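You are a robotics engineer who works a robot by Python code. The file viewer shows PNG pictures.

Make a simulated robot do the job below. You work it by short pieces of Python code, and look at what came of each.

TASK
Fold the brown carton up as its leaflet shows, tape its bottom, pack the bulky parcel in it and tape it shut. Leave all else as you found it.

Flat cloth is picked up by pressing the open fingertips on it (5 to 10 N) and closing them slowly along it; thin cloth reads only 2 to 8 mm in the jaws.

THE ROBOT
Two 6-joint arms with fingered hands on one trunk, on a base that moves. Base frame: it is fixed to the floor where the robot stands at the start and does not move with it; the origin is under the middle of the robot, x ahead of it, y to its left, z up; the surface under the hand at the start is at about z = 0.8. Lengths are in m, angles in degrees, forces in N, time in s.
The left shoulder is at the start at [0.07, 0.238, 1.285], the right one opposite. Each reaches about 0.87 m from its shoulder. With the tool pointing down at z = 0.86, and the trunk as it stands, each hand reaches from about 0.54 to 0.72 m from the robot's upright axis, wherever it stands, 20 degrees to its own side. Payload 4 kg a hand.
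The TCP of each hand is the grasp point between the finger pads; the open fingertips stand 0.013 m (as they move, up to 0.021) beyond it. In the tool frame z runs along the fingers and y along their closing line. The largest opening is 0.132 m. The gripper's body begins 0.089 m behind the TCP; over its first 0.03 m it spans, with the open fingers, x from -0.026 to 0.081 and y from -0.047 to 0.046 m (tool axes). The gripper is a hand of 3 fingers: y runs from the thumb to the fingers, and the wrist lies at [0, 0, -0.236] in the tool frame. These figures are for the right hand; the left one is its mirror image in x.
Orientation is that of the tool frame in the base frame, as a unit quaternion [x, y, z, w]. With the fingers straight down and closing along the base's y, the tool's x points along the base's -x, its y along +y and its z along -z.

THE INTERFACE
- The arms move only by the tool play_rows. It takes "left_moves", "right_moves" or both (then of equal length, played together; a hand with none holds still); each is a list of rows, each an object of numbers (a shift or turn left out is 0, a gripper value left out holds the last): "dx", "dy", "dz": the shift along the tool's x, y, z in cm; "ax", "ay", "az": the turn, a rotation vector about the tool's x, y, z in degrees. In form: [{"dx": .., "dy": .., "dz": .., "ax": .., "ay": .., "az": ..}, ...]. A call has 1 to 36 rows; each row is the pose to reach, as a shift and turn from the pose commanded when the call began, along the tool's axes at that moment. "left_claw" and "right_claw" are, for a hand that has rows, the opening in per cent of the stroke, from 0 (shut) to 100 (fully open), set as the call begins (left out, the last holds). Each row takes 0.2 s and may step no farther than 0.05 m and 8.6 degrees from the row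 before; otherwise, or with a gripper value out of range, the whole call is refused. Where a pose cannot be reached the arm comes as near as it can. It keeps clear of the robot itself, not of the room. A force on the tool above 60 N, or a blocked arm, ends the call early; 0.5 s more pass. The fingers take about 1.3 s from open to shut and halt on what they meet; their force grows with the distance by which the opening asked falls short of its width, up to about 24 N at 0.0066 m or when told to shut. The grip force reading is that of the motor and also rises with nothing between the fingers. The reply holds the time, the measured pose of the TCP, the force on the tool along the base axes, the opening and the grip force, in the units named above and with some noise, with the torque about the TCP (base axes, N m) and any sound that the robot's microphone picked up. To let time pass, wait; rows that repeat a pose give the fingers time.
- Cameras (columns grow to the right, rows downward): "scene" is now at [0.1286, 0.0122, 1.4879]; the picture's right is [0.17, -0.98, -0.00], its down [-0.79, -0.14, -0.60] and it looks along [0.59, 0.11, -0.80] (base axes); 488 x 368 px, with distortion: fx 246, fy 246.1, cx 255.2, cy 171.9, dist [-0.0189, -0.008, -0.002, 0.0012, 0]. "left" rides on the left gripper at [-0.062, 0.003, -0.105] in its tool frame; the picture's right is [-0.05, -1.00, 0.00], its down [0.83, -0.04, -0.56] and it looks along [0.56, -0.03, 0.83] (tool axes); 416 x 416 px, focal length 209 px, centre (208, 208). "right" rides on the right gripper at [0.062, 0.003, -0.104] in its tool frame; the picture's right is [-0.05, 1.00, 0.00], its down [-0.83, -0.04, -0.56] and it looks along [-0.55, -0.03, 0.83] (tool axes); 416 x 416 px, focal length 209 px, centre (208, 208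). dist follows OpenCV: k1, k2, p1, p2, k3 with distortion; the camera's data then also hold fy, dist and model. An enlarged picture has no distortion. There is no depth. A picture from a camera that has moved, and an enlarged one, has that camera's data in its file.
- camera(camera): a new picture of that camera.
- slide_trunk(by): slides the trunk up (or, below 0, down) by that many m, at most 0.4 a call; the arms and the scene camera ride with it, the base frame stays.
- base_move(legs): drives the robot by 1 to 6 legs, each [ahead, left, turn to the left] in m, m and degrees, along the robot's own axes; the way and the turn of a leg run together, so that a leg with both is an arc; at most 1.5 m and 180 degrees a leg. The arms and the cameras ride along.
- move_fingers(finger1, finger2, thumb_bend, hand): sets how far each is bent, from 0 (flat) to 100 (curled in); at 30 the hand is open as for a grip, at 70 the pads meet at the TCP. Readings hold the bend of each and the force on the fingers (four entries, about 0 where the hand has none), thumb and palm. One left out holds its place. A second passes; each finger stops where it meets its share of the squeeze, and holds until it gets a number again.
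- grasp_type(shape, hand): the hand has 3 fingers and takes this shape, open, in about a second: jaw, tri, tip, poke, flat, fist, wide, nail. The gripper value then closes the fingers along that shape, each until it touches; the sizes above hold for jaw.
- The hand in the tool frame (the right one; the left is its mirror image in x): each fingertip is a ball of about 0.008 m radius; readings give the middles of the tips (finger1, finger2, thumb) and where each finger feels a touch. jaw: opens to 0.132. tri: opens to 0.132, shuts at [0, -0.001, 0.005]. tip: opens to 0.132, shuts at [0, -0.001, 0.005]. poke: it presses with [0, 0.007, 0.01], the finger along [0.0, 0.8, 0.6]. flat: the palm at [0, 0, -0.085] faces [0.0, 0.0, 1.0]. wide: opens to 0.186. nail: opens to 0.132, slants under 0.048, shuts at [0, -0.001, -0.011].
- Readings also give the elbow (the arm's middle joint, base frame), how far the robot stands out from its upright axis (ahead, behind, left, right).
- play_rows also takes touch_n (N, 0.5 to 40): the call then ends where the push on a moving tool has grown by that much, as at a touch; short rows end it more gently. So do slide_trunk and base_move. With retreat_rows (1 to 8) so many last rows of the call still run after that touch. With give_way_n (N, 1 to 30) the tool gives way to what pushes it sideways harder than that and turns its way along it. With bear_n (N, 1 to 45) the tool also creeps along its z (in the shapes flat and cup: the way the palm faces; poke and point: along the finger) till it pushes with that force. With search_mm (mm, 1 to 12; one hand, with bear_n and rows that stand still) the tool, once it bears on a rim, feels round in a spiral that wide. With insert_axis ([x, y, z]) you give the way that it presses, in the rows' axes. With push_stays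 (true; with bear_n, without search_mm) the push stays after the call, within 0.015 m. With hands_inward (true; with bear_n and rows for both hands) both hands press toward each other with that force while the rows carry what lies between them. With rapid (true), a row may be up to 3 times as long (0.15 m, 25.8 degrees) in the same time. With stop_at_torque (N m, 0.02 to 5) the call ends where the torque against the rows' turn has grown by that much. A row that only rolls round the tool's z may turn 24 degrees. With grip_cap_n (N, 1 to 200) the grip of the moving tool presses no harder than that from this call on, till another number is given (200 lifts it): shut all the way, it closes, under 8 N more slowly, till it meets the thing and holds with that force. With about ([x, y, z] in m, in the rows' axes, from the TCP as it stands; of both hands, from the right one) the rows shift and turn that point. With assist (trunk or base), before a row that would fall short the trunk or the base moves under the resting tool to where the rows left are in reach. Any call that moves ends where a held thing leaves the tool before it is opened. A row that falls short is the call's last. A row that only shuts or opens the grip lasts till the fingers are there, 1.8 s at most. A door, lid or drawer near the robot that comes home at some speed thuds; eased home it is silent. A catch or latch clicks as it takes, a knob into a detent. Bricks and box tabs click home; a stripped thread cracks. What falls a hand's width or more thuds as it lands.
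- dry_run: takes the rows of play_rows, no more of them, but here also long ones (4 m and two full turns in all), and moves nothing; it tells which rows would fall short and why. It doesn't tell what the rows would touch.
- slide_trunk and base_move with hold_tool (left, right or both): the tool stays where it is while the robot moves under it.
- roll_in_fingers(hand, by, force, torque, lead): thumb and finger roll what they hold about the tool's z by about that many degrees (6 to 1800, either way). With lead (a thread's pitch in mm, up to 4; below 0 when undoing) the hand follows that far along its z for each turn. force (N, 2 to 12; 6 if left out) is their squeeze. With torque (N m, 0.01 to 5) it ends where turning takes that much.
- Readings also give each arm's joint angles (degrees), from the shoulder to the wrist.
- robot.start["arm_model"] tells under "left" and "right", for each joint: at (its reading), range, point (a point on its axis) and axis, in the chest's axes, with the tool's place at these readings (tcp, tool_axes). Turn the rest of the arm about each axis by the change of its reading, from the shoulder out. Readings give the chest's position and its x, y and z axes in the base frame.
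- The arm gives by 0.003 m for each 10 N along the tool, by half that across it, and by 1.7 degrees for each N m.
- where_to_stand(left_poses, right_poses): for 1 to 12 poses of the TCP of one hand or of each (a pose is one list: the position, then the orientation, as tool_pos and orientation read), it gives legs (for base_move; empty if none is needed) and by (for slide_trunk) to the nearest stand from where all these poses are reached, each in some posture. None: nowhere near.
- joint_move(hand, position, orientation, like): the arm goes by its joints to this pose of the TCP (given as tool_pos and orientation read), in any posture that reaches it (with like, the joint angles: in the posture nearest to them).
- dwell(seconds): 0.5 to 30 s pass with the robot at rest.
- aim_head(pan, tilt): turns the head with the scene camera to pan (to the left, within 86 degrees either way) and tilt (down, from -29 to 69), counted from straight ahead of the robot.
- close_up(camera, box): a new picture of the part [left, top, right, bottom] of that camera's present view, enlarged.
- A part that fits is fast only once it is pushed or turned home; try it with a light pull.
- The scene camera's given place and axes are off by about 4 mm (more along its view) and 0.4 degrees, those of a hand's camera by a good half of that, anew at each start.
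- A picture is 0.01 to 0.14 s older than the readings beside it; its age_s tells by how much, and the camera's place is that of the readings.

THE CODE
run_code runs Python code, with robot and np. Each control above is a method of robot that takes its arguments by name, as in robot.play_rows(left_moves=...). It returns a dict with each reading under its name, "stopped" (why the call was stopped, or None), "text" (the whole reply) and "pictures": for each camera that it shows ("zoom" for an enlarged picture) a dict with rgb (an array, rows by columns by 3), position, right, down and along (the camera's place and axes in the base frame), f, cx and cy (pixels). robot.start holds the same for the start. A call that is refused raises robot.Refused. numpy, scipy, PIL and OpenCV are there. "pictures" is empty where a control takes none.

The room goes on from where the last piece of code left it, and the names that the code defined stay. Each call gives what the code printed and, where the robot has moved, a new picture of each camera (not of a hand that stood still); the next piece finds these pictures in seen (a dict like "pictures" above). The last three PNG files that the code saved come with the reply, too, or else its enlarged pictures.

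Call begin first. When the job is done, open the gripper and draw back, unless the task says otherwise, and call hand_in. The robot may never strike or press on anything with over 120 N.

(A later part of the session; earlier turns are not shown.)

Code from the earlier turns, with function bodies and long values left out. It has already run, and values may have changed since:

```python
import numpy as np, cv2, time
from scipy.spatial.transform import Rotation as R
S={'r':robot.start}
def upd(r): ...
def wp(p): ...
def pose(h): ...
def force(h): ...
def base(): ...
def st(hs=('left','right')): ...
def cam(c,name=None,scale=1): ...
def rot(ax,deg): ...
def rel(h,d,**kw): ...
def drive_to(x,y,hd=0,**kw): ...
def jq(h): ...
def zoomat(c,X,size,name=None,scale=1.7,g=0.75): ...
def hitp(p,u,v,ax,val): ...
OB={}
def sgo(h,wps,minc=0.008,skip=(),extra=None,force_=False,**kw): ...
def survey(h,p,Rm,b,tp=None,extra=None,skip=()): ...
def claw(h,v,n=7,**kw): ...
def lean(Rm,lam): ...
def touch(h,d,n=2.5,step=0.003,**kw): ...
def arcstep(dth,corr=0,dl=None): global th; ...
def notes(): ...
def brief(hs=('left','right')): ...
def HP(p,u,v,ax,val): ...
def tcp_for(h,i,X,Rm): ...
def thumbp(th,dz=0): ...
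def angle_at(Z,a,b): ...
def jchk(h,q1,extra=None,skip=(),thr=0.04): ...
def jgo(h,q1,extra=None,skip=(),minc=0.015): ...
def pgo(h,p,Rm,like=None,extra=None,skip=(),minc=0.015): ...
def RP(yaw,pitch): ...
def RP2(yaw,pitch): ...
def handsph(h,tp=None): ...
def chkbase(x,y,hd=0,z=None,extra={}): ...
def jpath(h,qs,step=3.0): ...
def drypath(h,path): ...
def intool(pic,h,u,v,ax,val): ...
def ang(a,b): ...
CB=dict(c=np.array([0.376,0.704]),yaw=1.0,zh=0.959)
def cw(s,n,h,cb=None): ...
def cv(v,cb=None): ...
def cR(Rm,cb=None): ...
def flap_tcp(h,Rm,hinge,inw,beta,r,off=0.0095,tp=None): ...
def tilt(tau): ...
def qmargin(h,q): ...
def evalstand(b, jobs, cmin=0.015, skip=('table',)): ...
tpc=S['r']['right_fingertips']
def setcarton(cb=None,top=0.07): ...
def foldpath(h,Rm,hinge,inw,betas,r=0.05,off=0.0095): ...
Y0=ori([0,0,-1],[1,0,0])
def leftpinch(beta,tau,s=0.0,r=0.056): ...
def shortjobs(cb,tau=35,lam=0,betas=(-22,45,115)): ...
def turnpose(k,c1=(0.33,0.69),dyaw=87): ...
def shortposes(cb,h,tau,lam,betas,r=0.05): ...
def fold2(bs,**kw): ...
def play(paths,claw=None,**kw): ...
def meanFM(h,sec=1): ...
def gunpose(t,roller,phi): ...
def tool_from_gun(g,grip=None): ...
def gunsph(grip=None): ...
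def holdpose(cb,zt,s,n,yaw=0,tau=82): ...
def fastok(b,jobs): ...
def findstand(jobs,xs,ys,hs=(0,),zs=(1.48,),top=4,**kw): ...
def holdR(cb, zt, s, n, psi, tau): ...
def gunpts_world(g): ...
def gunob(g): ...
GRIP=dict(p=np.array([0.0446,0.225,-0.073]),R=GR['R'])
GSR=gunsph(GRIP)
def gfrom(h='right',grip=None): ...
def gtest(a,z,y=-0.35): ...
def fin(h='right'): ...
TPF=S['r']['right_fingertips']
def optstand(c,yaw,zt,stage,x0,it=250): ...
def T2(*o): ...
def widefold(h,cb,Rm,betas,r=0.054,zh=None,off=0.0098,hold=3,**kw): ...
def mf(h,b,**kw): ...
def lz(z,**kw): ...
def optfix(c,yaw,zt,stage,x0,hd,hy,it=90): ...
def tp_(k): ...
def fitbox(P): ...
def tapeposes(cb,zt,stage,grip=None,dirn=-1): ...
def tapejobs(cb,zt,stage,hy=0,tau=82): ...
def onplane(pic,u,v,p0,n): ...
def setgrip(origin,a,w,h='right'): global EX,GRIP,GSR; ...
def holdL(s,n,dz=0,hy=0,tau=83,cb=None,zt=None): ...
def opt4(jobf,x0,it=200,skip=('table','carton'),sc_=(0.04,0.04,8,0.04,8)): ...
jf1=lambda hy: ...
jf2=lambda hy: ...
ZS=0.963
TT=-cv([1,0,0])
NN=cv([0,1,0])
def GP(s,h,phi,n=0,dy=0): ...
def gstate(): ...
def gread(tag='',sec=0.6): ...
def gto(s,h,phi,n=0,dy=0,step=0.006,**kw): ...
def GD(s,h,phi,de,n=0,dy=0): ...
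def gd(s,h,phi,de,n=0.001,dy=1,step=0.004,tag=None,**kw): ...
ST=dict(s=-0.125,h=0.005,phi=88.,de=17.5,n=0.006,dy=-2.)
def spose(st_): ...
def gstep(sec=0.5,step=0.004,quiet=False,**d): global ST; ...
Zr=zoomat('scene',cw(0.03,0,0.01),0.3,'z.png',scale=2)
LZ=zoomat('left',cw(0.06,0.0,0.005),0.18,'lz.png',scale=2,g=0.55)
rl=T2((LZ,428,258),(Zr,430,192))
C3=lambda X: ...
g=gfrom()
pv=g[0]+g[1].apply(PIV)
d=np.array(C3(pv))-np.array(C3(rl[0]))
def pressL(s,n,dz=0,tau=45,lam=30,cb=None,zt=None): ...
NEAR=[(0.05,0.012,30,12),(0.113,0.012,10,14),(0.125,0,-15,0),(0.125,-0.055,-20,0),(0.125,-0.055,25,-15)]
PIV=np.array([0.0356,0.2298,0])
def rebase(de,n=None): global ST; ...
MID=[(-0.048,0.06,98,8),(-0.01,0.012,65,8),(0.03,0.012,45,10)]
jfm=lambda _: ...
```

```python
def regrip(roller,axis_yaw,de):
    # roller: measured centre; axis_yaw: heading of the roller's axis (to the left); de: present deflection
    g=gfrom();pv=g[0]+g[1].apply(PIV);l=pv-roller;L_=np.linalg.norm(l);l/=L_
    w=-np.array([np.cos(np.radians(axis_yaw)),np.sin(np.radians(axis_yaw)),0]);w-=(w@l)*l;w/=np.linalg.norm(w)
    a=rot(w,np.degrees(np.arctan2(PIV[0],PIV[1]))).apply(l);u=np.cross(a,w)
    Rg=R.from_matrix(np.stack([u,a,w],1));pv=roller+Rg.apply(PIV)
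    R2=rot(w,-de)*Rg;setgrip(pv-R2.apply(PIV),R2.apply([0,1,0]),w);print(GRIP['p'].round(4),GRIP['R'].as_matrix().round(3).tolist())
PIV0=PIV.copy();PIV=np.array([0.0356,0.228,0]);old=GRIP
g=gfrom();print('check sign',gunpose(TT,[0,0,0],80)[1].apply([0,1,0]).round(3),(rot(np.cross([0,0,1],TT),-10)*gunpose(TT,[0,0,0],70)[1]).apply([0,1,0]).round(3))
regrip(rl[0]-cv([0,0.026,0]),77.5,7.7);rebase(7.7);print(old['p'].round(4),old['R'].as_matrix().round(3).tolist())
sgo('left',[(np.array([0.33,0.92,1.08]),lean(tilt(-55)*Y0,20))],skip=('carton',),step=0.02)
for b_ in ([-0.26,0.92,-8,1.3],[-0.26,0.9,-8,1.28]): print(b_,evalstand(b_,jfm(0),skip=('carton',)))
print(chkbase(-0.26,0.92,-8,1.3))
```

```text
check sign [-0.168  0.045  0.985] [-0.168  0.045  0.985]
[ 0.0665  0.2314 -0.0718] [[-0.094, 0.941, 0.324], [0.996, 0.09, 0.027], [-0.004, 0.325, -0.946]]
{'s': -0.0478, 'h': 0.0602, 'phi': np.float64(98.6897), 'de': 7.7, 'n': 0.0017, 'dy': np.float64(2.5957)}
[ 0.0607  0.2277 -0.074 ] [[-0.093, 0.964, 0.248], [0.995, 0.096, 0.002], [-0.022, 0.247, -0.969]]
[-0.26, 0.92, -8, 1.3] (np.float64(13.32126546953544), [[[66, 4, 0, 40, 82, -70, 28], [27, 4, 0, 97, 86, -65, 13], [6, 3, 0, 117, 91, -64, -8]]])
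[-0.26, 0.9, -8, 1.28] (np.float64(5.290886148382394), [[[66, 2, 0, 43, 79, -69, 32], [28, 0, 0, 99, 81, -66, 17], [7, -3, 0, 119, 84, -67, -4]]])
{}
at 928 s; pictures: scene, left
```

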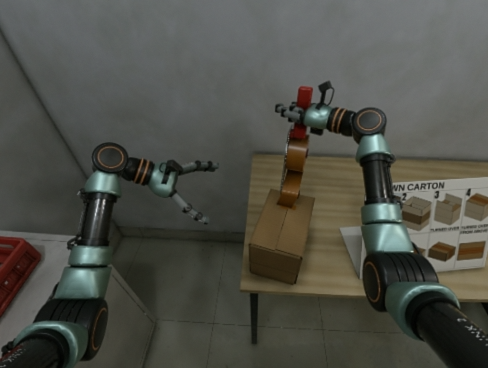

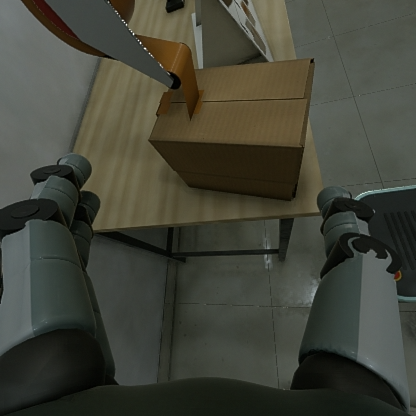

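```python
def gabs(step=0.008,sec=0.5,**t): return gstep(sec=sec,step=step,**{k:v-ST[k] for k,v in t.items()})
gabs(phi=88,h=0.05,s=-0.04,dy=0.5,n=0.001)
pb=pose('right')[0]
drive_to(-0.26,0.925,-8,hold_tool='right');print(base(),S['r']['stopped'],notes(),pose('right')[0]-pb)
upd(robot.slide_trunk(by=1.29-S['r']['chest position'][2],hold_tool='right'));print(pose('right')[0]-pb)
rebase(7.7)
gabs(phi=65,h=0.035,s=-0.02,dy=0.5,n=0.001,de=8)
gabs(h=0.022,s=-0.012)
Zr=zoomat('scene',cw(0.03,0,0.01),0.3,'z.png',scale=2)
LZ=zoomat('left',cw(0.03,0.0,0.005),0.2,'lz.png',scale=2,g=0.55)
```

```text
[-0.040 0.0500 88 7.7] s -0.0120 h 0.0537 phi 95.7 n 0.0004 | Ft -0.7 Fn 0.0 Fz 0.1 | M [0.04, 0.29, 0.07] ff [2.3, 6.3, 18.4] | L t 0.0 n 0.1 z 0.4  
[-0.2632372   0.92014519 -7.5       ] None [] [0.00049109 0.00262275 0.0006    ]
[0.00016458 0.00287453 0.001     ]
{'s': -0.0412, 'h': 0.0494, 'phi': np.float64(88.1332), 'de': 7.7, 'n': 0.0044, 'dy': np.float64(0.6698)}
[-0.020 0.0350 65 8.0] s 0.0118 h 0.0279 phi 73.2 n -0.0001 | Ft -0.2 Fn -0.2 Fz -0.2 | M [-0.1, 0.25, 0.21] ff [3.6, 4.5, 18.7] | L t -0.0 n 0.1 z 0.1  
[-0.012 0.0220 65 8.0] s 0.0196 h 0.0149 phi 72.9 n -0.0016 | Ft 0.1 Fn 0.4 Fz -0.4 | M [-0.09, 0.18, 0.2] ff [3.5, 4.4, 18.8] | L t -0.1 n -0.2 z 0.3
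at 944 s; pictures: scene, right, left, z.png, lz.png
```

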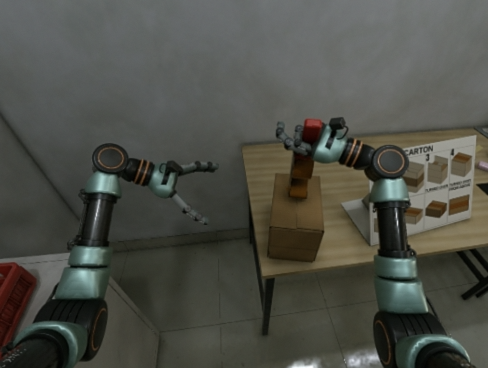

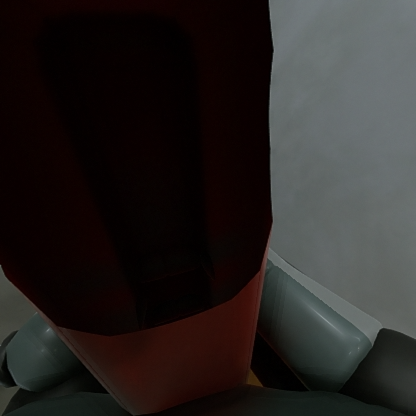

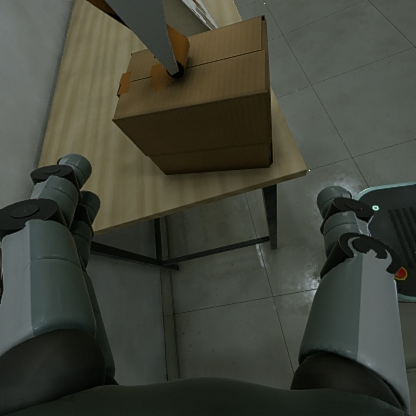

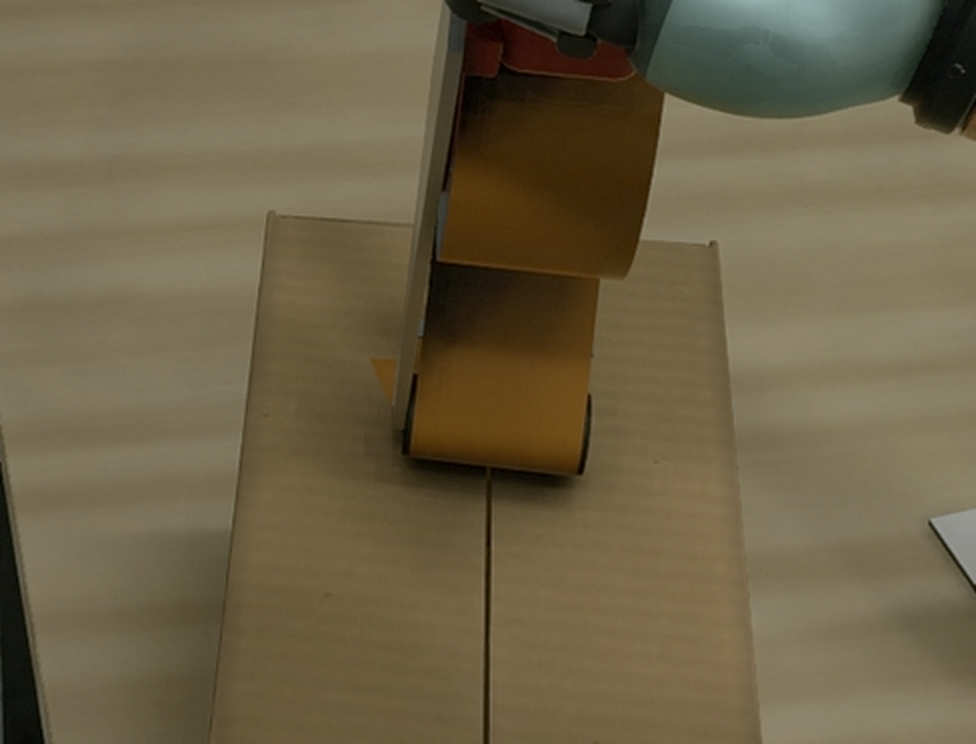

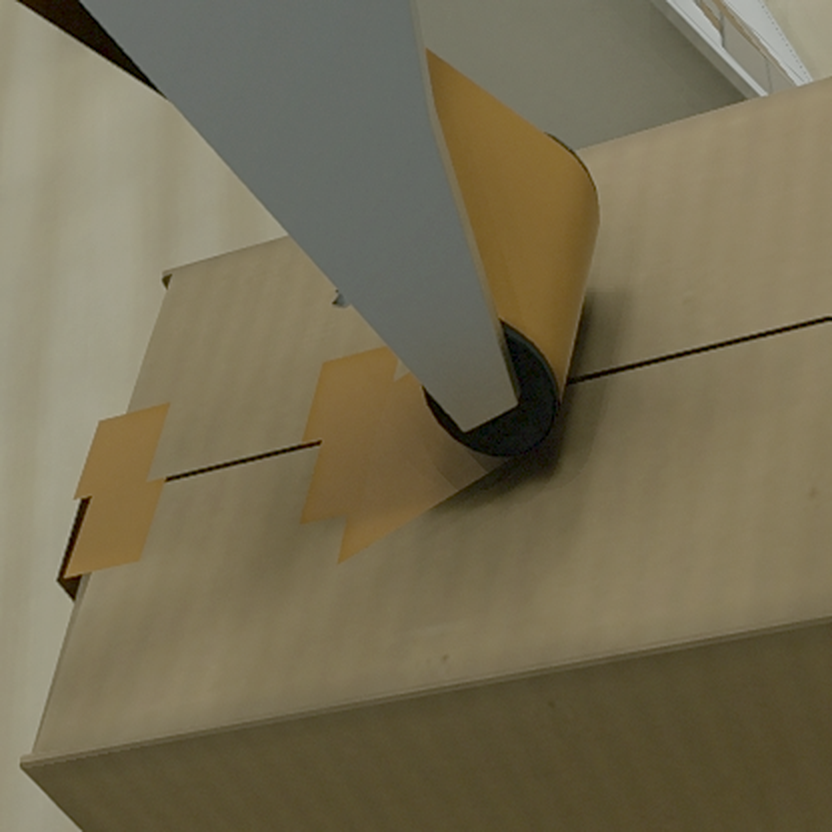

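```python
for k in range(14):
    F=gstep(h=-0.002)
    if F[2]>5.5: break
LZ=zoomat('left',cw(0.03,0.0,0.005),0.2,'lz.png',scale=2,g=0.55)
```

```text
[-0.012 0.0200 65 8.0] s 0.0204 h 0.0136 phi 72.9 n -0.0009 | Ft -0.2 Fn -0.2 Fz -0.3 | M [-0.12, 0.23, 0.22] ff [3.8, 4.5, 18.7] | L t 0.1 n -0.4 z -0.0  
[-0.012 0.0180 65 8.0] s 0.0205 h 0.0109 phi 72.9 n 0.0002 | Ft 0.2 Fn 0.1 Fz -0.4 | M [-0.16, 0.23, 0.21] ff [3.7, 4.4, 18.7] | L t 0.2 n -0.3 z -0.1  
[-0.012 0.0160 65 8.0] s 0.0201 h 0.0080 phi 73.0 n -0.0031 | Ft 0.2 Fn -0.1 Fz 2.0 | M [-0.06, 0.12, 0.16] ff [3.4, 4.9, 18.7] | L t -0.0 n 0.2 z -0.1  
[-0.012 0.0140 65 8.0] s 0.0191 h 0.0082 phi 72.9 n -0.0023 | Ft 0.5 Fn 0.2 Fz 3.5 | M [-0.03, 0.01, 0.1] ff [3.1, 5.7, 18.7] | L t 0.2 n -0.1 z 0.0  ['heard: rip']
[-0.012 0.0120 65 8.0] s 0.0194 h 0.0076 phi 72.7 n -0.0041 | Ft 0.7 Fn 0.9 Fz 6.9 | M [-0.0, -0.12, 0.05] ff [2.6, 6.7, 18.7] | L t -0.2 n -0.5 z 0.1
at 950 s; pictures: scene, right, lz.png
```

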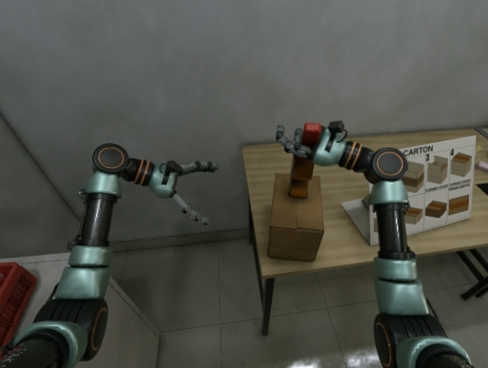

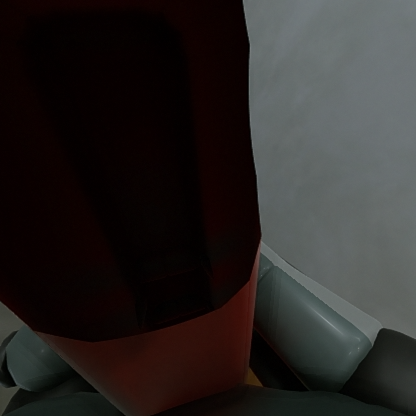

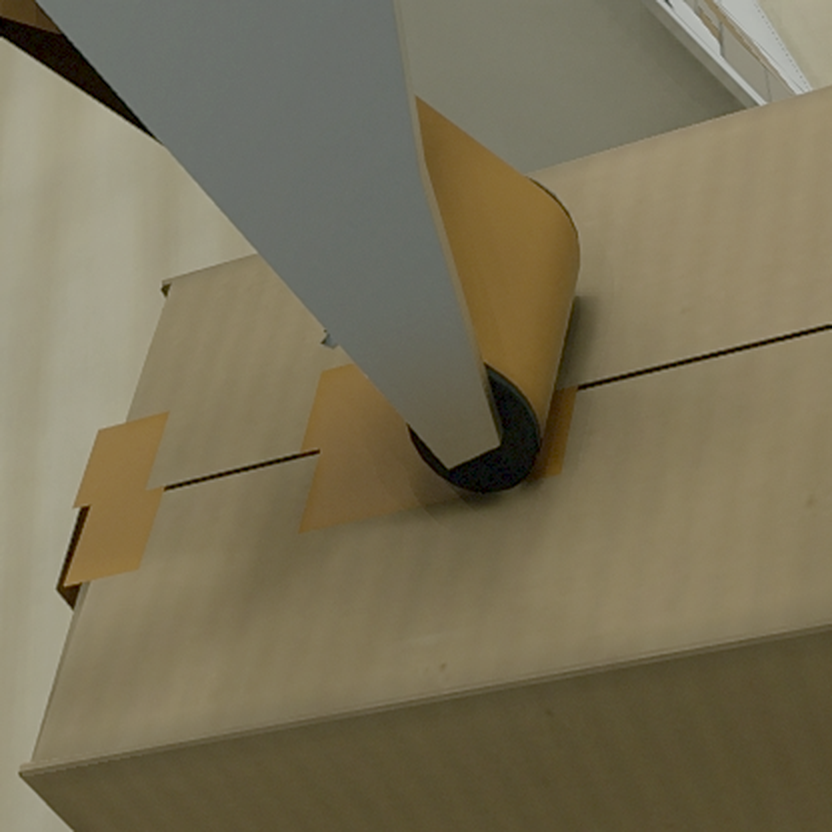

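```python
def deff(phi,N,th=90):
    psi=np.radians(phi+8.9);Mz=0.43*np.cos(np.radians(phi))+0.04-N*0.23*np.sin(np.radians(th)-psi)
    return 8+13*max(0,-Mz-0.05)
def runtop(s1,phi1,N=5.5,ds=0.008):
    global F
    n=max(1,int(np.ceil(max(abs(s1-ST['s'])/ds,abs(phi1-ST['phi'])/4))));s0,p0=ST['s'],ST['phi']
    for i in range(1,n+1):
        ph=p0+(phi1-p0)*i/n;c_=0.0006+0.0118*np.cos(np.radians(ph+8.9))**2
        dh=float(np.clip(0.35*c_*(F[2]-N),-0.004,0.004))
        F=gabs(s=s0+(s1-s0)*i/n,phi=ph,de=deff(ph,N),h=ST['h']+dh,step=0.005)
        if F[2]>16: raise RuntimeError('force')
runtop(0.035,48)
Zr=zoomat('scene',cw(0.0,0,0.01),0.3,'z.png',scale=2)
LZ=zoomat('left',cw(0.0,0.0,0.005),0.26,'lz.png',scale=2,g=0.55);print(jq('right'))
```

```text
[-0.004 0.0129 62 9.6] s 0.0313 h 0.0047 phi 71.1 n -0.0028 | Ft -0.5 Fn -0.0 Fz 5.2 | M [0.05, 0.04, -0.2] ff [2.0, 8.9, 19.0] | L t 0.1 n -0.1 z -0.2  
[0.004 0.0126 59 10.1] heard: rip s 0.0399 h 0.0022 phi 68.8 n -0.0028 | Ft -0.0 Fn 0.4 Fz 7.3 | M [0.08, -0.1, -0.3] ff [1.6, 10.3, 19.3] | L t -0.4 n -0.4 z 0.3  
[0.012 0.0143 56 10.6] s 0.0493 h 0.0012 phi 66.7 n -0.0020 | Ft -0.3 Fn 0.2 Fz 4.9 | M [0.07, 0.03, -0.2] ff [1.7, 9.8, 19.4] | L t 0.3 n 0.3 z -0.0  
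[0.019 0.0136 54 11.1] heard: rip s 0.0581 h -0.0004 phi 63.9 n -0.0032 | Ft -0.1 Fn -0.4 Fz 5.9 | M [0.06, 0.0, -0.3] ff [1.4, 11.3, 19.3] | L t 0.2 n 0.1 z 0.4  
[0.027 0.0142 51 11.6] s 0.0656 h -0.0016 phi 61.5 n -0.0040 | Ft -0.8 Fn 0.0 Fz 4.6 | M [0.03, 0.09, -0.32] ff [1.4, 11.3, 19.4] | L t -0.1 n -0.1 z 0.1  
[0.035 0.0128 48 12.1] heard: rip s 0.0754 h -0.0063 phi 59.4 n -0.0053 | Ft -0.5 Fn -0.2 Fz 6.2 | M [0.11, 0.02, -0.41] ff [1.1, 13.3, 19.6] | L t 0.3 n -0.1 z 0.1  
[  8.    4.    0.  119.5  87.4 -64.1   2.1]
at 961 s; pictures: scene, right, z.png, lz.png
```

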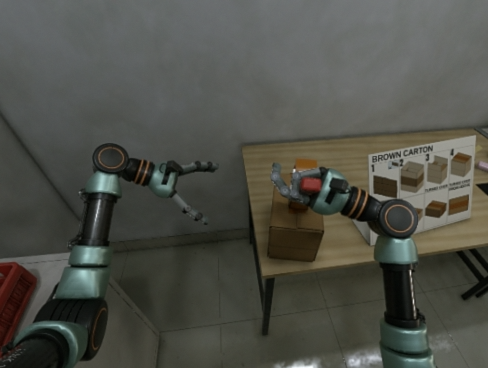

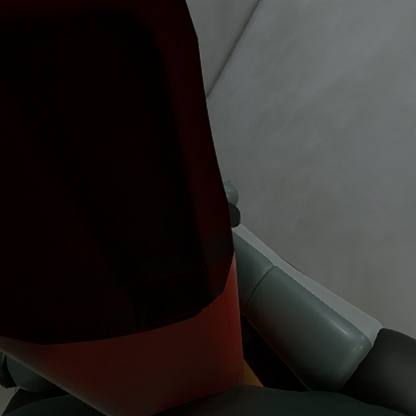

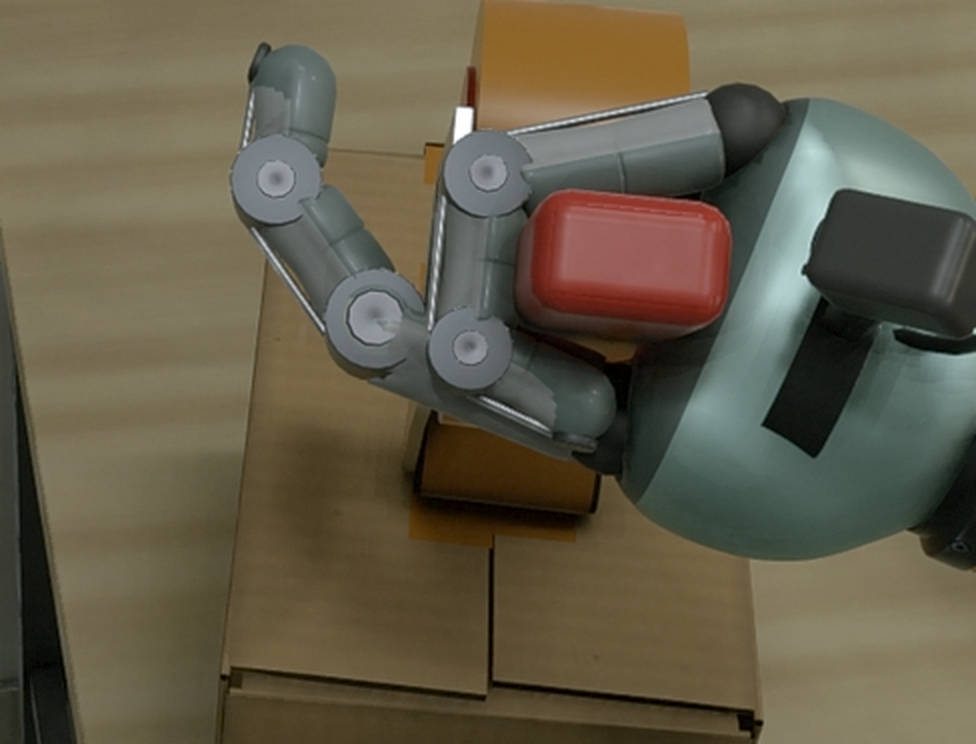

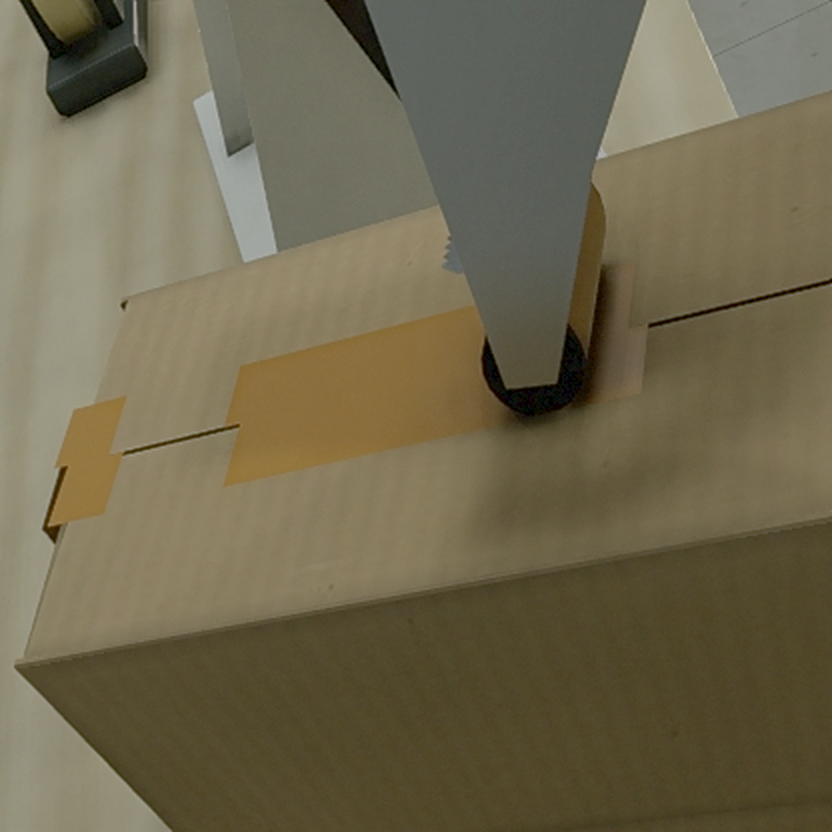

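```python
gabs(h=0.03,de=9,n=0.004)
NEAR=[(0.035,0.025,48,9),(0.113,0.012,5,16),(0.125,0,-24,9),(0.125,-0.055,-27,9),(0.125,-0.055,25,0)]
def jf3g(tau,lam,cb=None,zt=None): return [('right',[tool_from_gun(GD(*x)) for x in NEAR],[50,5,0,80,90,-70,0],TPF,GSR),('left',[pressL(-0.01,0.01,0,tau,lam)],[60,0,0,40,30,-50,0],tpc,None)]
res=[]
for tau,lam in ((50,40),(65,25),(65,45),(75,30)):
    print(tau,lam)
    out=findstand(jf3g(tau,lam),np.arange(-0.48,-0.33,0.035),(0.92,0.96,1.0),(-8,-15),(1.06,1.12,1.18),top=2,skip=('carton',))
```

```text
[0.035 0.0300 48 9.0] s 0.0671 h 0.0125 phi 57.1 n 0.0017 | Ft -0.3 Fn 0.1 Fz -0.3 | M [-0.17, 0.13, 0.32] ff [4.3, 4.1, 19.5] | L t -0.3 n 0.3 z -0.2  
50 40
10.8 [-0.41, 1.0, -15.0, 1.06] [[[64, -1, 0, 72, 87, -71, 8], [26, -1, 0, 110, 97, -73, -25]], [[72, -16, 0, 42, 28, -63, 8], [72, -16, 0, 42, 28, -63, 8]]]
10.1 [-0.41, 1.0, -15.0, 1.12] [[[56, -1, 0, 74, 88, -71, 3], [19, -1, 0, 107, 100, -74, -35]], [[66, -16, 0, 43, 28, -59, 4], [66, -16, 0, 43, 28, -59, 4]]]
65 25
10.8 [-0.41, 1.0, -15.0, 1.06] [[[64, -1, 0, 72, 87, -71, 8], [26, -1, 0, 110, 97, -73, -25]], [[76, -11, 0, 30, 52, -65, 4], [76, -11, 0, 30, 52, -65, 4]]]
10.8 [-0.375, 1.0, -15.0, 1.06] [[[59, 1, 0, 83, 86, -72, 15], [21, 1, 0, 118, 98, -72, -22]], [[64, -14, 0, 51, 46, -72, 13], [64, -14, 0, 51, 46, -72, 13]]]
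65 45
10.8 [-0.41, 1.0, -15.0, 1.06] [[[64, -1, 0, 72, 87, -71, 8], [26, -1, 0, 110, 97, -73, -25]], [[70, -11, 0, 37, 52, -58, -13], [70, -11, 0, 37, 52, -58, -13]]]
10.8 [-0.375, 1.0, -15.0, 1.06] [[[59, 1, 0, 83, 86, -72, 15], [21, 1, 0, 118, 98, -72, -22]], [[61, -14, 0, 56, 45, -64, -5], [61, -14, 0, 56, 45, -64, -5]]]
75 30
13.1 [-0.34, 1.0, -15.0, 1.06] [[[55, 2, 0, 92, 86, -72, 20], [17, 5, 0, 125, 100, -69, -20]], [[59, -12, 0, 55, 58, -69, 2], [59, -12, 0, 55, 58, -69, 2]]]
11.8 [-0.34, 1.0, -15.0, 1.12] [[[47, 2, 0, 95, 88, -71, 14], [9, 4, 0, 122, 103, -71, -31]], [[55, -12, 0, 52, 60, -66, -5], [55, -12, 0, 52, 60, -66, -5]]]
at 963 s; pictures: scene, right
```

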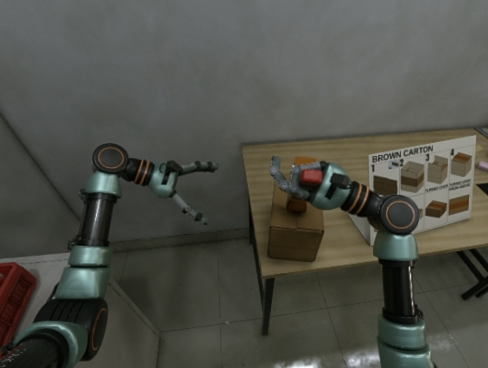

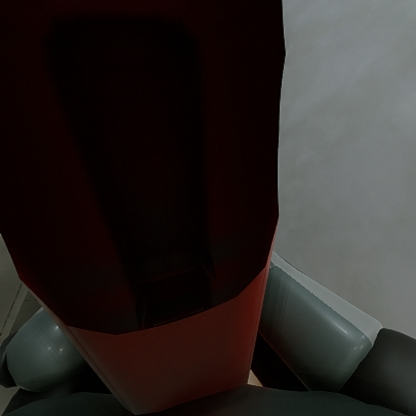

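```python
sc=wp(seen['scene'])
print([hitp(sc,u,v,2,0).round(3) for u,v in ((160,333),(160,367))],[hitp(sc,u,v,2,0.93).round(3) for u,v in ((66,247),(150,367))])
print(OB['cabinet'].data.min(0),OB['cabinet'].data.max(0))
B3=[-0.36,1.0,-15,1.1]
print(evalstand(B3,jf3g(70,30),skip=('carton',)))
print(survey('left',*pose('left'),B3))
pb=pose('right')[0]
drive_to(-0.36,1.0,-15,hold_tool='both');print(base(),S['r']['stopped'],notes(),pose('right')[0]-pb)
upd(robot.slide_trunk(by=1.1-S['r']['chest position'][2],hold_tool='both'));print(pose('right')[0]-pb,S['r']['stopped'])
upd(robot.aim_head(pan=0,tilt=35))
st();rebase(9)
```

```text
[array([0.321, 1.359, 0.   ]), array([0.168, 1.339, 0.   ])] [array([0.282, 1.36 , 0.93 ]), array([-0.01,  1.09,  0.93])]
[-0.6   1.35  0.5 ] [0.33 1.8  0.95]
(np.float64(11.278171214292204), [[[52, 1, 0, 89, 87, -72, 13], [11, 3, 0, 122, 102, -72, -33], [4, 2, 0, 106, 111, -90, -91], [3, 2, 0, 94, 110, -95, -105], [14, 3, 0, 119, 101, -72, -28]], [[60, -12, 0, 48, 54, -66, -1]]])
[([62, 12, 0, 69, 65, -103, 17], {}), ([62, 12, 0, 69, -115, 103, -163], {})]
[ -0.36405501   0.99911208 -14.6       ] None [] [0.00039945 0.00266279 0.0005    ]
[-0.000242    0.00294303  0.0002    ] None
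t 972.5 stopped None base [-0.364, 0.999, -14.6] chest z 1.1004
  left [0.3265, 0.9689, 1.042] x [0.38, 0.52, -0.77] y [0.92, -0.17, 0.34] z [0.04, -0.84, -0.54] F [-0.3, -0.2, -0.3] M [0.02, -0.01, -0.01] gap 0.1314 gf 0.1 ff [0.0, 0.1, 0.0, 0.1, 0.1, 0.1] J [61.5, 12.6, 0.0, 72.0, 66.1, -104.0, 19.1]
  right [0.2335, 0.8226, 1.2057] x [-0.6, 0.17, 0.78] y [0.63, -0.49, 0.6] z [0.49, 0.85, 0.19] F [-0.2, 0.7, -4.1] M [0.33, 0.12, -0.01] gap 0.0001 gf 0.1 ff [6.0, 3.0, 0.0, 0.0, 0.1, 19.7] J [52.6, 0.8, 0.0, 90.9, 85.5, -72.3, 15.3]
{'s': 0.0342, 'h': 0.0311, 'phi': np.float64(47.698), 'de': 9, 'n': 0.0051, 'dy': np.float64(0.4825)}
at 973 s; pictures: scene
```

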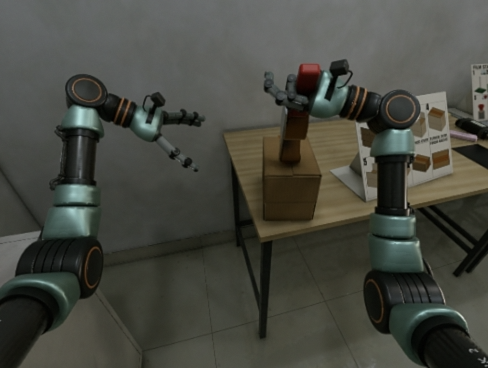

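```python
gabs(h=0.018,de=11,n=0.003)
for k in range(10):
    F=gstep(h=-0.002,de=0.3 if ST['de']<12 else 0)
    if F[2]>4.5: break
runtop(0.085,18)
Zr=zoomat('scene',cw(-0.08,0,0.0),0.3,'z.png',scale=2)
LZ=zoomat('left',cw(-0.06,0.0,0.005),0.24,'lz.png',scale=2,g=0.55);print(jq('right'))
```

```text
[0.034 0.0180 48 11.0] s 0.0699 h 0.0012 phi 57.8 n -0.0014 | Ft 0.8 Fn 0.7 Fz 6.9 | M [0.02, -0.01, -0.22] ff [2.8, 7.8, 19.8] | L t -0.2 n 0.1 z 0.4  
[0.034 0.0160 48 11.3] s 0.0711 h 0.0012 phi 58.1 n -0.0020 | Ft 0.9 Fn 0.7 Fz 7.7 | M [0.06, 0.02, -0.3] ff [2.1, 9.2, 19.8] | L t -0.3 n -0.1 z -0.0  
[0.041 0.0197 44 12.7] s 0.0829 h -0.0043 phi 55.9 n -0.0022 | Ft -0.3 Fn -0.3 Fz 6.1 | M [0.05, 0.07, -0.44] ff [1.8, 10.3, 20.1] | L t 0.0 n -0.1 z 0.1  
[0.047 0.0209 40 13.3] heard: rip s 0.0869 h -0.0067 phi 52.6 n -0.0014 | Ft -0.4 Fn -0.2 Fz 5.0 | M [0.07, 0.05, -0.37] ff [1.8, 10.4, 20.1] | L t -0.3 n 0.1 z -0.3  
[0.053 0.0199 37 13.9] s 0.0928 h -0.0098 phi 49.2 n -0.0011 | Ft 0.0 Fn 0.2 Fz 5.5 | M [0.04, 0.1, -0.51] ff [1.4, 12.6, 20.1] | L t -0.5 n -0.2 z -0.4  
[0.060 0.0200 33 14.4] s 0.0993 h -0.0139 phi 46.3 n -0.0014 | Ft -0.9 Fn 0.0 Fz 5.2 | M [0.08, 0.19, -0.52] ff [1.0, 13.9, 20.3] | L t -0.1 n 0.1 z 0.1  
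[0.066 0.0193 29 14.9] heard: rip s 0.1048 h -0.0163 phi 42.7 n -0.0022 | Ft -0.1 Fn 0.1 Fz 5.6 | M [0.09, 0.07, -0.53] ff [0.7, 14.7, 20.5] | L t 0.1 n 0.1 z 0.2  
[0.072 0.0197 25 15.4] s 0.1104 h -0.0207 phi 39.6 n -0.0015 | Ft -0.2 Fn -0.4 Fz 5.5 | M [0.06, 0.09, -0.62] ff [0.4, 16.9, 20.6] | L t 0.2 n -0.1 z 0.1  
[0.079 0.0198 22 15.8] s 0.1132 h -0.0248 phi 36.2 n -0.0025 | Ft 0.2 Fn 0.2 Fz 5.8 | M [0.06, 0.18, -0.59] ff [0.4, 17.7, 20.8] | L t -0.2 n 0.1 z -0.1  
[0.085 0.0207 18 16.2] s 0.1175 h -0.0255 phi 32.6 n -0.0024 | Ft 0.1 Fn 0.1 Fz 5.0 | M [0.02, 0.15, -0.58] ff [0.5, 17.3, 20.8] | L t -0.1 n -0.0 z -0.1  
[ 24.3   2.9   0.  119.1  94.9 -71.  -10.1]
at 991 s; pictures: scene, right, z.png, lz.png
```

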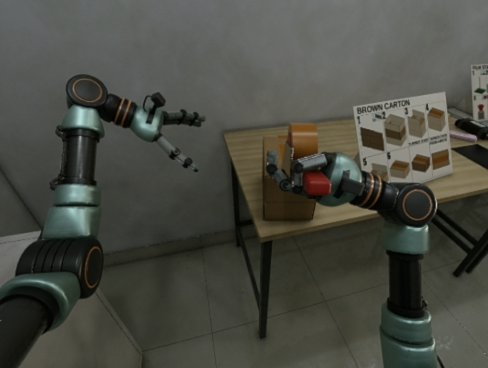

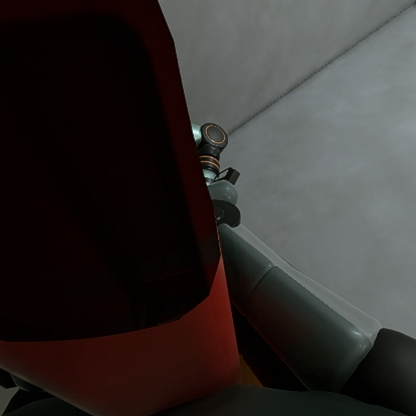

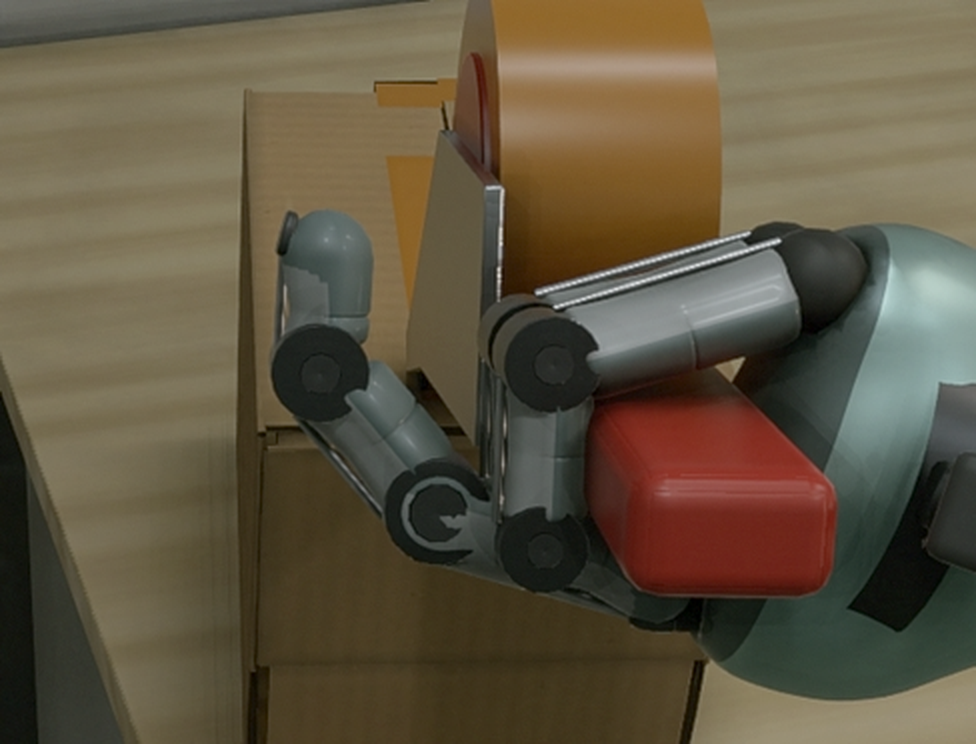

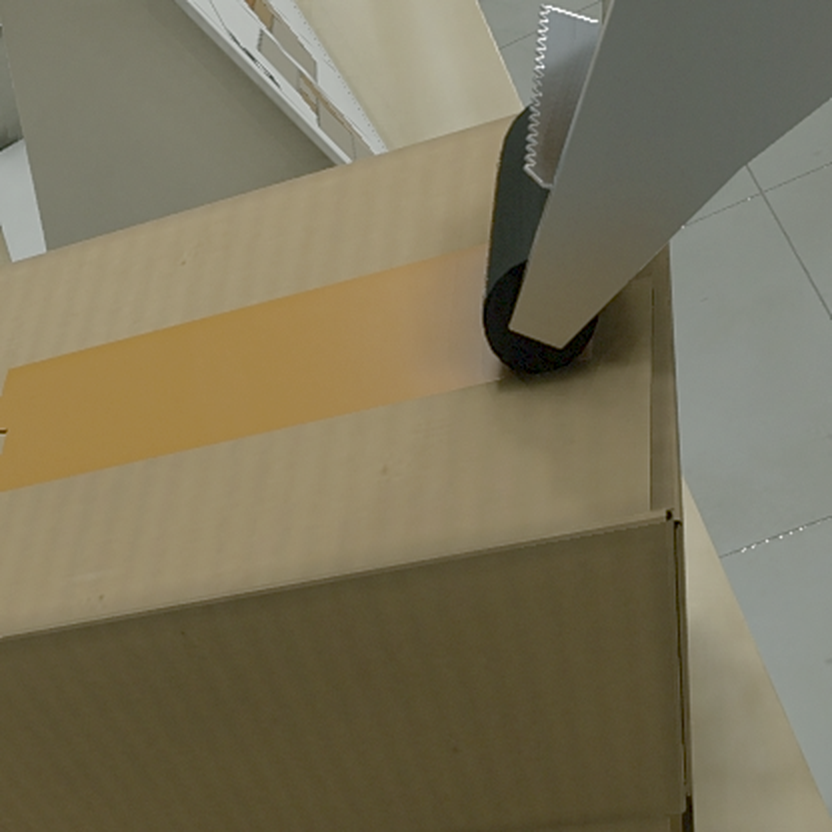

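```python
Cc=np.array([*CB['c'],ZS])
def sideview(pic,u,v,n=0.026): return np.round(C3(onplane(pic,u,v,Cc+NN*n,NN)),4)
print('roller',sideview(LZ,540,318),'edge',np.round(C3(HP(LZ,668,250,2,0.96)),4),np.round(C3(HP(LZ,652,290,2,0.963)),4),np.round(C3(HP(LZ,683,520,2,0.96)),4),ST)
claw('left',3,n=8)
w1=pressL(0.0,0.012,0.04,70,22);w2=pressL(0.0,0.012,0.012,70,22)
sgo('left',[w1,w2],skip=('carton',),step=0.015)
touch('left',[0,0,-0.025],n=3,step=0.002);brief('left')
for k in range(6):
    if force('left')[2]>11: break
    rel('left',[0,0,-0.0015],hold=1);brief('left')
F=gread()
L1=cam('left','l.png',2);L1['scale']=2
```

```text
roller [0.091  0.0124 0.026 ] edge [ 0.116  -0.003  -0.0096] [0.1128 0.     0.0068] [ 0.1193 -0.003   0.0724] {'s': 0.085, 'h': 0.020696871523564076, 'phi': np.float64(18.0), 'de': np.float64(16.179204448267836), 'n': 0.003, 'dy': np.float64(0.48254897188172663)}
1003.7  l [0.3371, 0.7252, 0.978] F[-0.3, 1.3, 2.0] ff[0.0, 1.4, 0.0]  stopped in row 9 (left hand): the force on the tool changed by as much 
1004.6  l [0.336, 0.7248, 0.9789] F[0.7, 1.2, 3.1] ff[0.1, 3.0, 0.0]   
1005.5  l [0.3359, 0.7246, 0.9787] F[1.2, 0.6, 5.1] ff[0.0, 5.1, 0.1]   
1006.4  l [0.3358, 0.7249, 0.9786] F[-0.2, -0.4, 7.2] ff[0.1, 6.7, 0.0]   
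1007.3  l [0.3356, 0.7249, 0.9784] F[0.9, -0.5, 9.4] ff[0.0, 8.7, 0.5]   
1008.2  l [0.3355, 0.725, 0.9784] F[1.6, -0.1, 10.7] ff[0.0, 9.7, 1.0]   
1009.1  l [0.3364, 0.725, 0.9773] F[1.2, -1.4, 12.6] ff[0.1, 11.1, 1.0]   
 s 0.1151 h -0.0209 phi 31.6 n -0.0043 | Ft -0.3 Fn 0.1 Fz 4.0 | M [-0.06, 0.12, -0.27] ff [0.6, 13.7, 21.0] | L t -1.5 n -0.8 z 12.3
at 1010 s; pictures: scene, left, l.png
```

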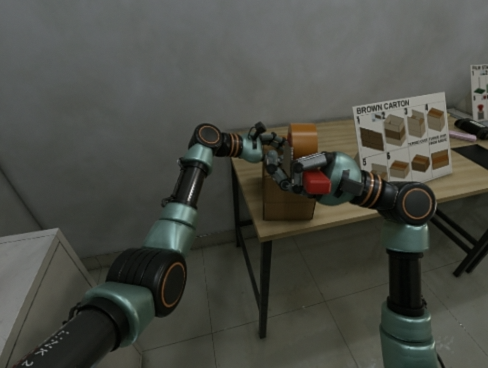

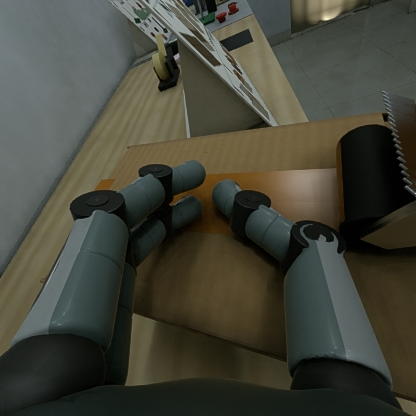

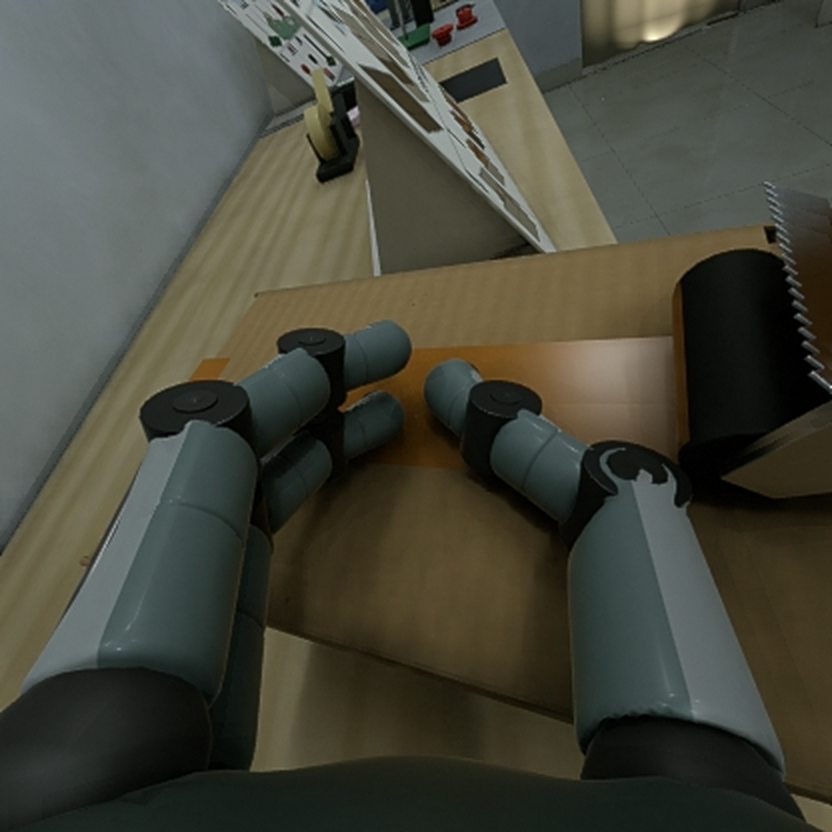

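```python
rebase(13.5)
HOFF=ST['h']-0.012;SOFF=ST['s']-0.085;print(HOFF,SOFF)
def follow(path,N=5.5,gain=0.5):
    # path: (s,h,phi,theta) ; theta = elevation of the contact normal (90 top, 0 near wall)
    global F,DFB
    for s,h,ph,th in path:
        gam=np.radians(max(15,th-ph-8.9));k=(1/13)/(0.23*np.sin(gam));Nm=np.hypot(F[0],F[2])
        DFB+=float(np.clip(gain*(N-Nm)/k,-2,2))
        F=gabs(s=s+SOFF,h=h+HOFF,phi=ph,de=deff(ph,N,th)+DFB,n=0.003,step=0.004)
        print('      N %.1f dir %.0f (plan %.0f) dfb %.1f'%(np.hypot(F[0],F[2]),np.degrees(np.arctan2(F[2],F[0])),th,DFB))
        if np.hypot(F[0],F[2])>14: raise RuntimeError('force')
DFB=ST['de']-deff(ST['phi'],5.5)
follow([(0.085+0.016*k,0.012,ST['phi']+(-5-ST['phi'])*k,90) for k in np.linspace(1/6,1,6)])
L1=cam('left','l.png',2);L1['scale']=2
```

```text
{'s': 0.085, 'h': 0.0243, 'phi': np.float64(18.0583), 'de': 13.5, 'n': 0.0003, 'dy': np.float64(0.3336)}
0.012252366167562211 4.836048785109015e-06
[0.088 0.0243 14 15.8] heard: rip s 0.1198 h -0.0285 phi 29.9 n -0.0018 | Ft -0.3 Fn 0.3 Fz 5.5 | M [0.04, 0.18, -0.65] ff [0.3, 18.8, 21.2] | L t -2.4 n -0.7 z 12.3  
      N 5.6 dir 93 (plan 90) dfb -0.7
[0.090 0.0243 10 16.1] s 0.1191 h -0.0315 phi 26.1 n -0.0032 | Ft 0.3 Fn 0.3 Fz 5.3 | M [0.04, 0.17, -0.58] ff [0.2, 19.8, 21.0] | L t -3.2 n 0.3 z 13.4  
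      N 5.4 dir 87 (plan 90) dfb -0.8
[0.093 0.0243 7 16.6] s 0.1192 h -0.0334 phi 22.7 n -0.0026 | Ft -0.3 Fn -0.2 Fz 4.6 | M [0.03, 0.15, -0.58] ff [0.3, 18.8, 21.1] | L t -3.2 n 0.5 z 12.7  
      N 4.7 dir 94 (plan 90) dfb -0.6
[0.096 0.0243 3 18.0] s 0.1220 h -0.0402 phi 20.2 n -0.0010 | Ft -0.6 Fn 0.4 Fz 5.2 | M [0.08, 0.2, -0.79] ff [0.2, 23.1, 20.4] | L t -4.6 n 0.1 z 12.9  
      N 5.2 dir 96 (plan 90) dfb 0.7
[0.098 0.0243 -1 18.6] s 0.1215 h -0.0436 phi 16.8 n -0.0033 | Ft -0.1 Fn 0.4 Fz 5.8 | M [0.03, 0.22, -0.75] ff [0.1, 24.5, 20.4] | L t -4.5 n -0.5 z 13.2  
      N 5.8 dir 91 (plan 90) dfb 1.1
[0.101 0.0243 -5 18.3] s 0.1196 h -0.0446 phi 12.8 n -0.0022 | Ft 0.7 Fn 0.3 Fz 5.6 | M [0.04, 0.17, -0.72] ff [0.0, 23.7, 20.6] | L t -4.3 n -0.1 z 12.8  
      N 5.6 dir 83 (plan 90) dfb 0.6
at 1022 s; pictures: scene, right, l.png
```

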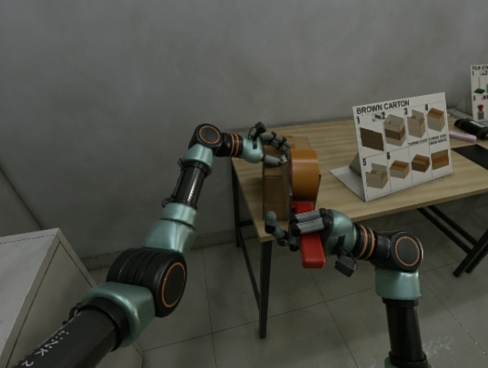

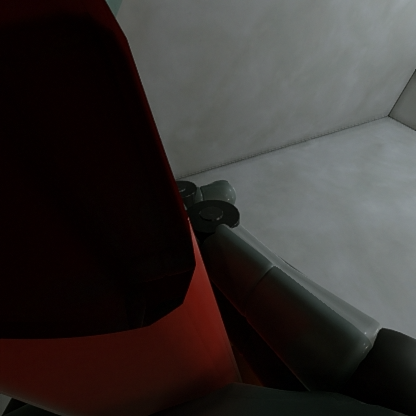

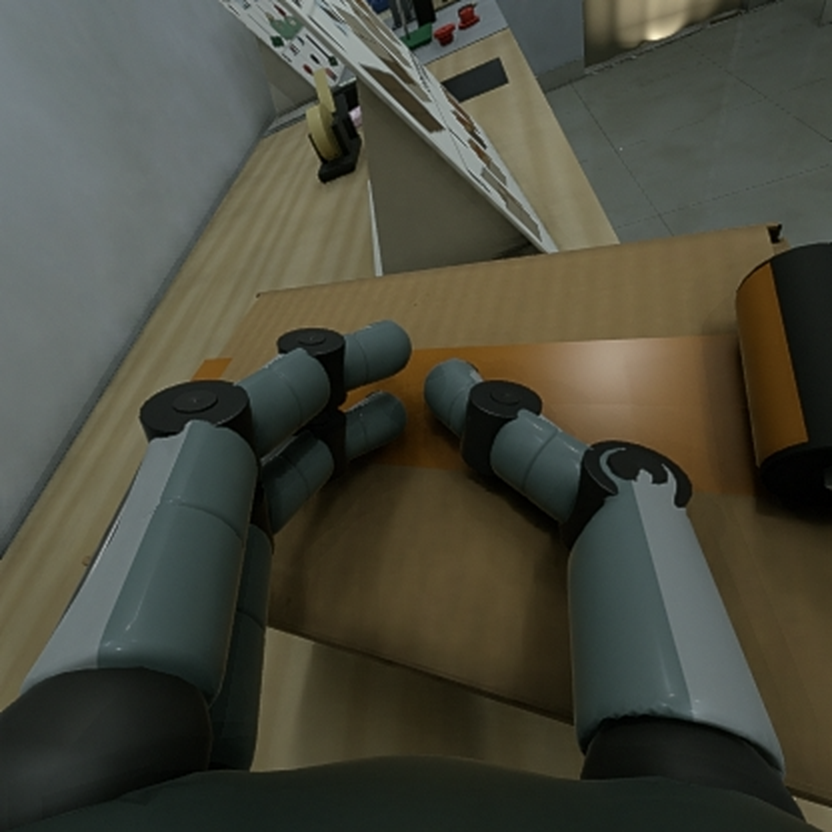

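```python
print('roller',sideview(L1,826,478),'flap corner',np.round(C3(HP(L1,769,228,2,0.963)),4))
rebase(ST['de']-3.1);DFB=ST['de']-deff(ST['phi'],5.5);HOFF=0;SOFF=0;print(DFB)
cs,ch,cr=0.107,-0.003,0.015
path=[(0.101,0.012,-5,90),(0.105,0.012,-8,90)]+[(cs+cr*np.cos(np.radians(th)),ch+cr*np.sin(np.radians(th)),-10-(90-th)*0.2,th) for th in (85,74,63,52)]
follow(path)
L1=cam('left','l.png',2);L1['scale']=2
```

```text
roller [0.0997 0.015  0.026 ] flap corner [ 0.1067  0.     -0.0699]
{'s': 0.1048, 'h': 0.0146, 'phi': np.float64(-2.4242), 'de': np.float64(15.2065), 'n': 0.0009, 'dy': np.float64(0.1464)}
-2.3786212289077913
[0.101 0.0120 -5 15.1] s 0.1126 h -0.0452 phi 10.0 n 0.0006 | Ft 0.4 Fn -0.0 Fz 5.2 | M [0.0, 0.17, -0.71] ff [0.1, 24.0, 20.6] | L t -3.7 n 0.2 z 13.2  
      N 5.2 dir 86 (plan 90) dfb -2.5
[0.105 0.0120 -8 15.6] s 0.1137 h -0.0492 phi 7.8 n 0.0004 | Ft -0.6 Fn 0.3 Fz 5.7 | M [0.04, 0.29, -0.79] ff [0.2, 26.8, 20.8] | L t -4.4 n 0.3 z 13.5  
      N 5.7 dir 96 (plan 90) dfb -2.1
[0.108 0.0119 -11 15.4] s 0.1141 h -0.0493 phi 4.4 n -0.0011 | Ft 0.3 Fn 0.3 Fz 5.1 | M [-0.01, 0.27, -0.74] ff [0.0, 26.0, 20.9] | L t -3.5 n -0.3 z 12.9  
      N 5.1 dir 87 (plan 85) dfb -2.4
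[0.111 0.0114 -13 15.7] s 0.1143 h -0.0495 phi 2.3 n 0.0011 | Ft 0.3 Fn 0.3 Fz 5.0 | M [0.05, 0.24, -0.75] ff [0.1, 26.2, 21.0] | L t -3.8 n 0.6 z 13.3  
      N 5.0 dir 87 (plan 74) dfb -1.8
[0.114 0.0104 -15 15.7] s 0.1160 h -0.0497 phi 0.2 n -0.0013 | Ft 1.0 Fn 0.3 Fz 5.4 | M [-0.03, 0.16, -0.83] ff [0.1, 27.8, 21.1] | L t -3.8 n -0.1 z 12.7  
      N 5.5 dir 80 (plan 63) dfb -1.1
[0.116 0.0088 -18 14.7] s 0.1170 h -0.0496 phi -2.7 n 0.0009 | Ft 1.6 Fn 0.1 Fz 4.2 | M [0.03, 0.01, -0.6] ff [0.2, 24.7, 21.2] | L t -3.8 n 0.3 z 13.1  
      N 4.5 dir 69 (plan 52) dfb -1.1
at 1032 s; pictures: scene, right, l.png
```

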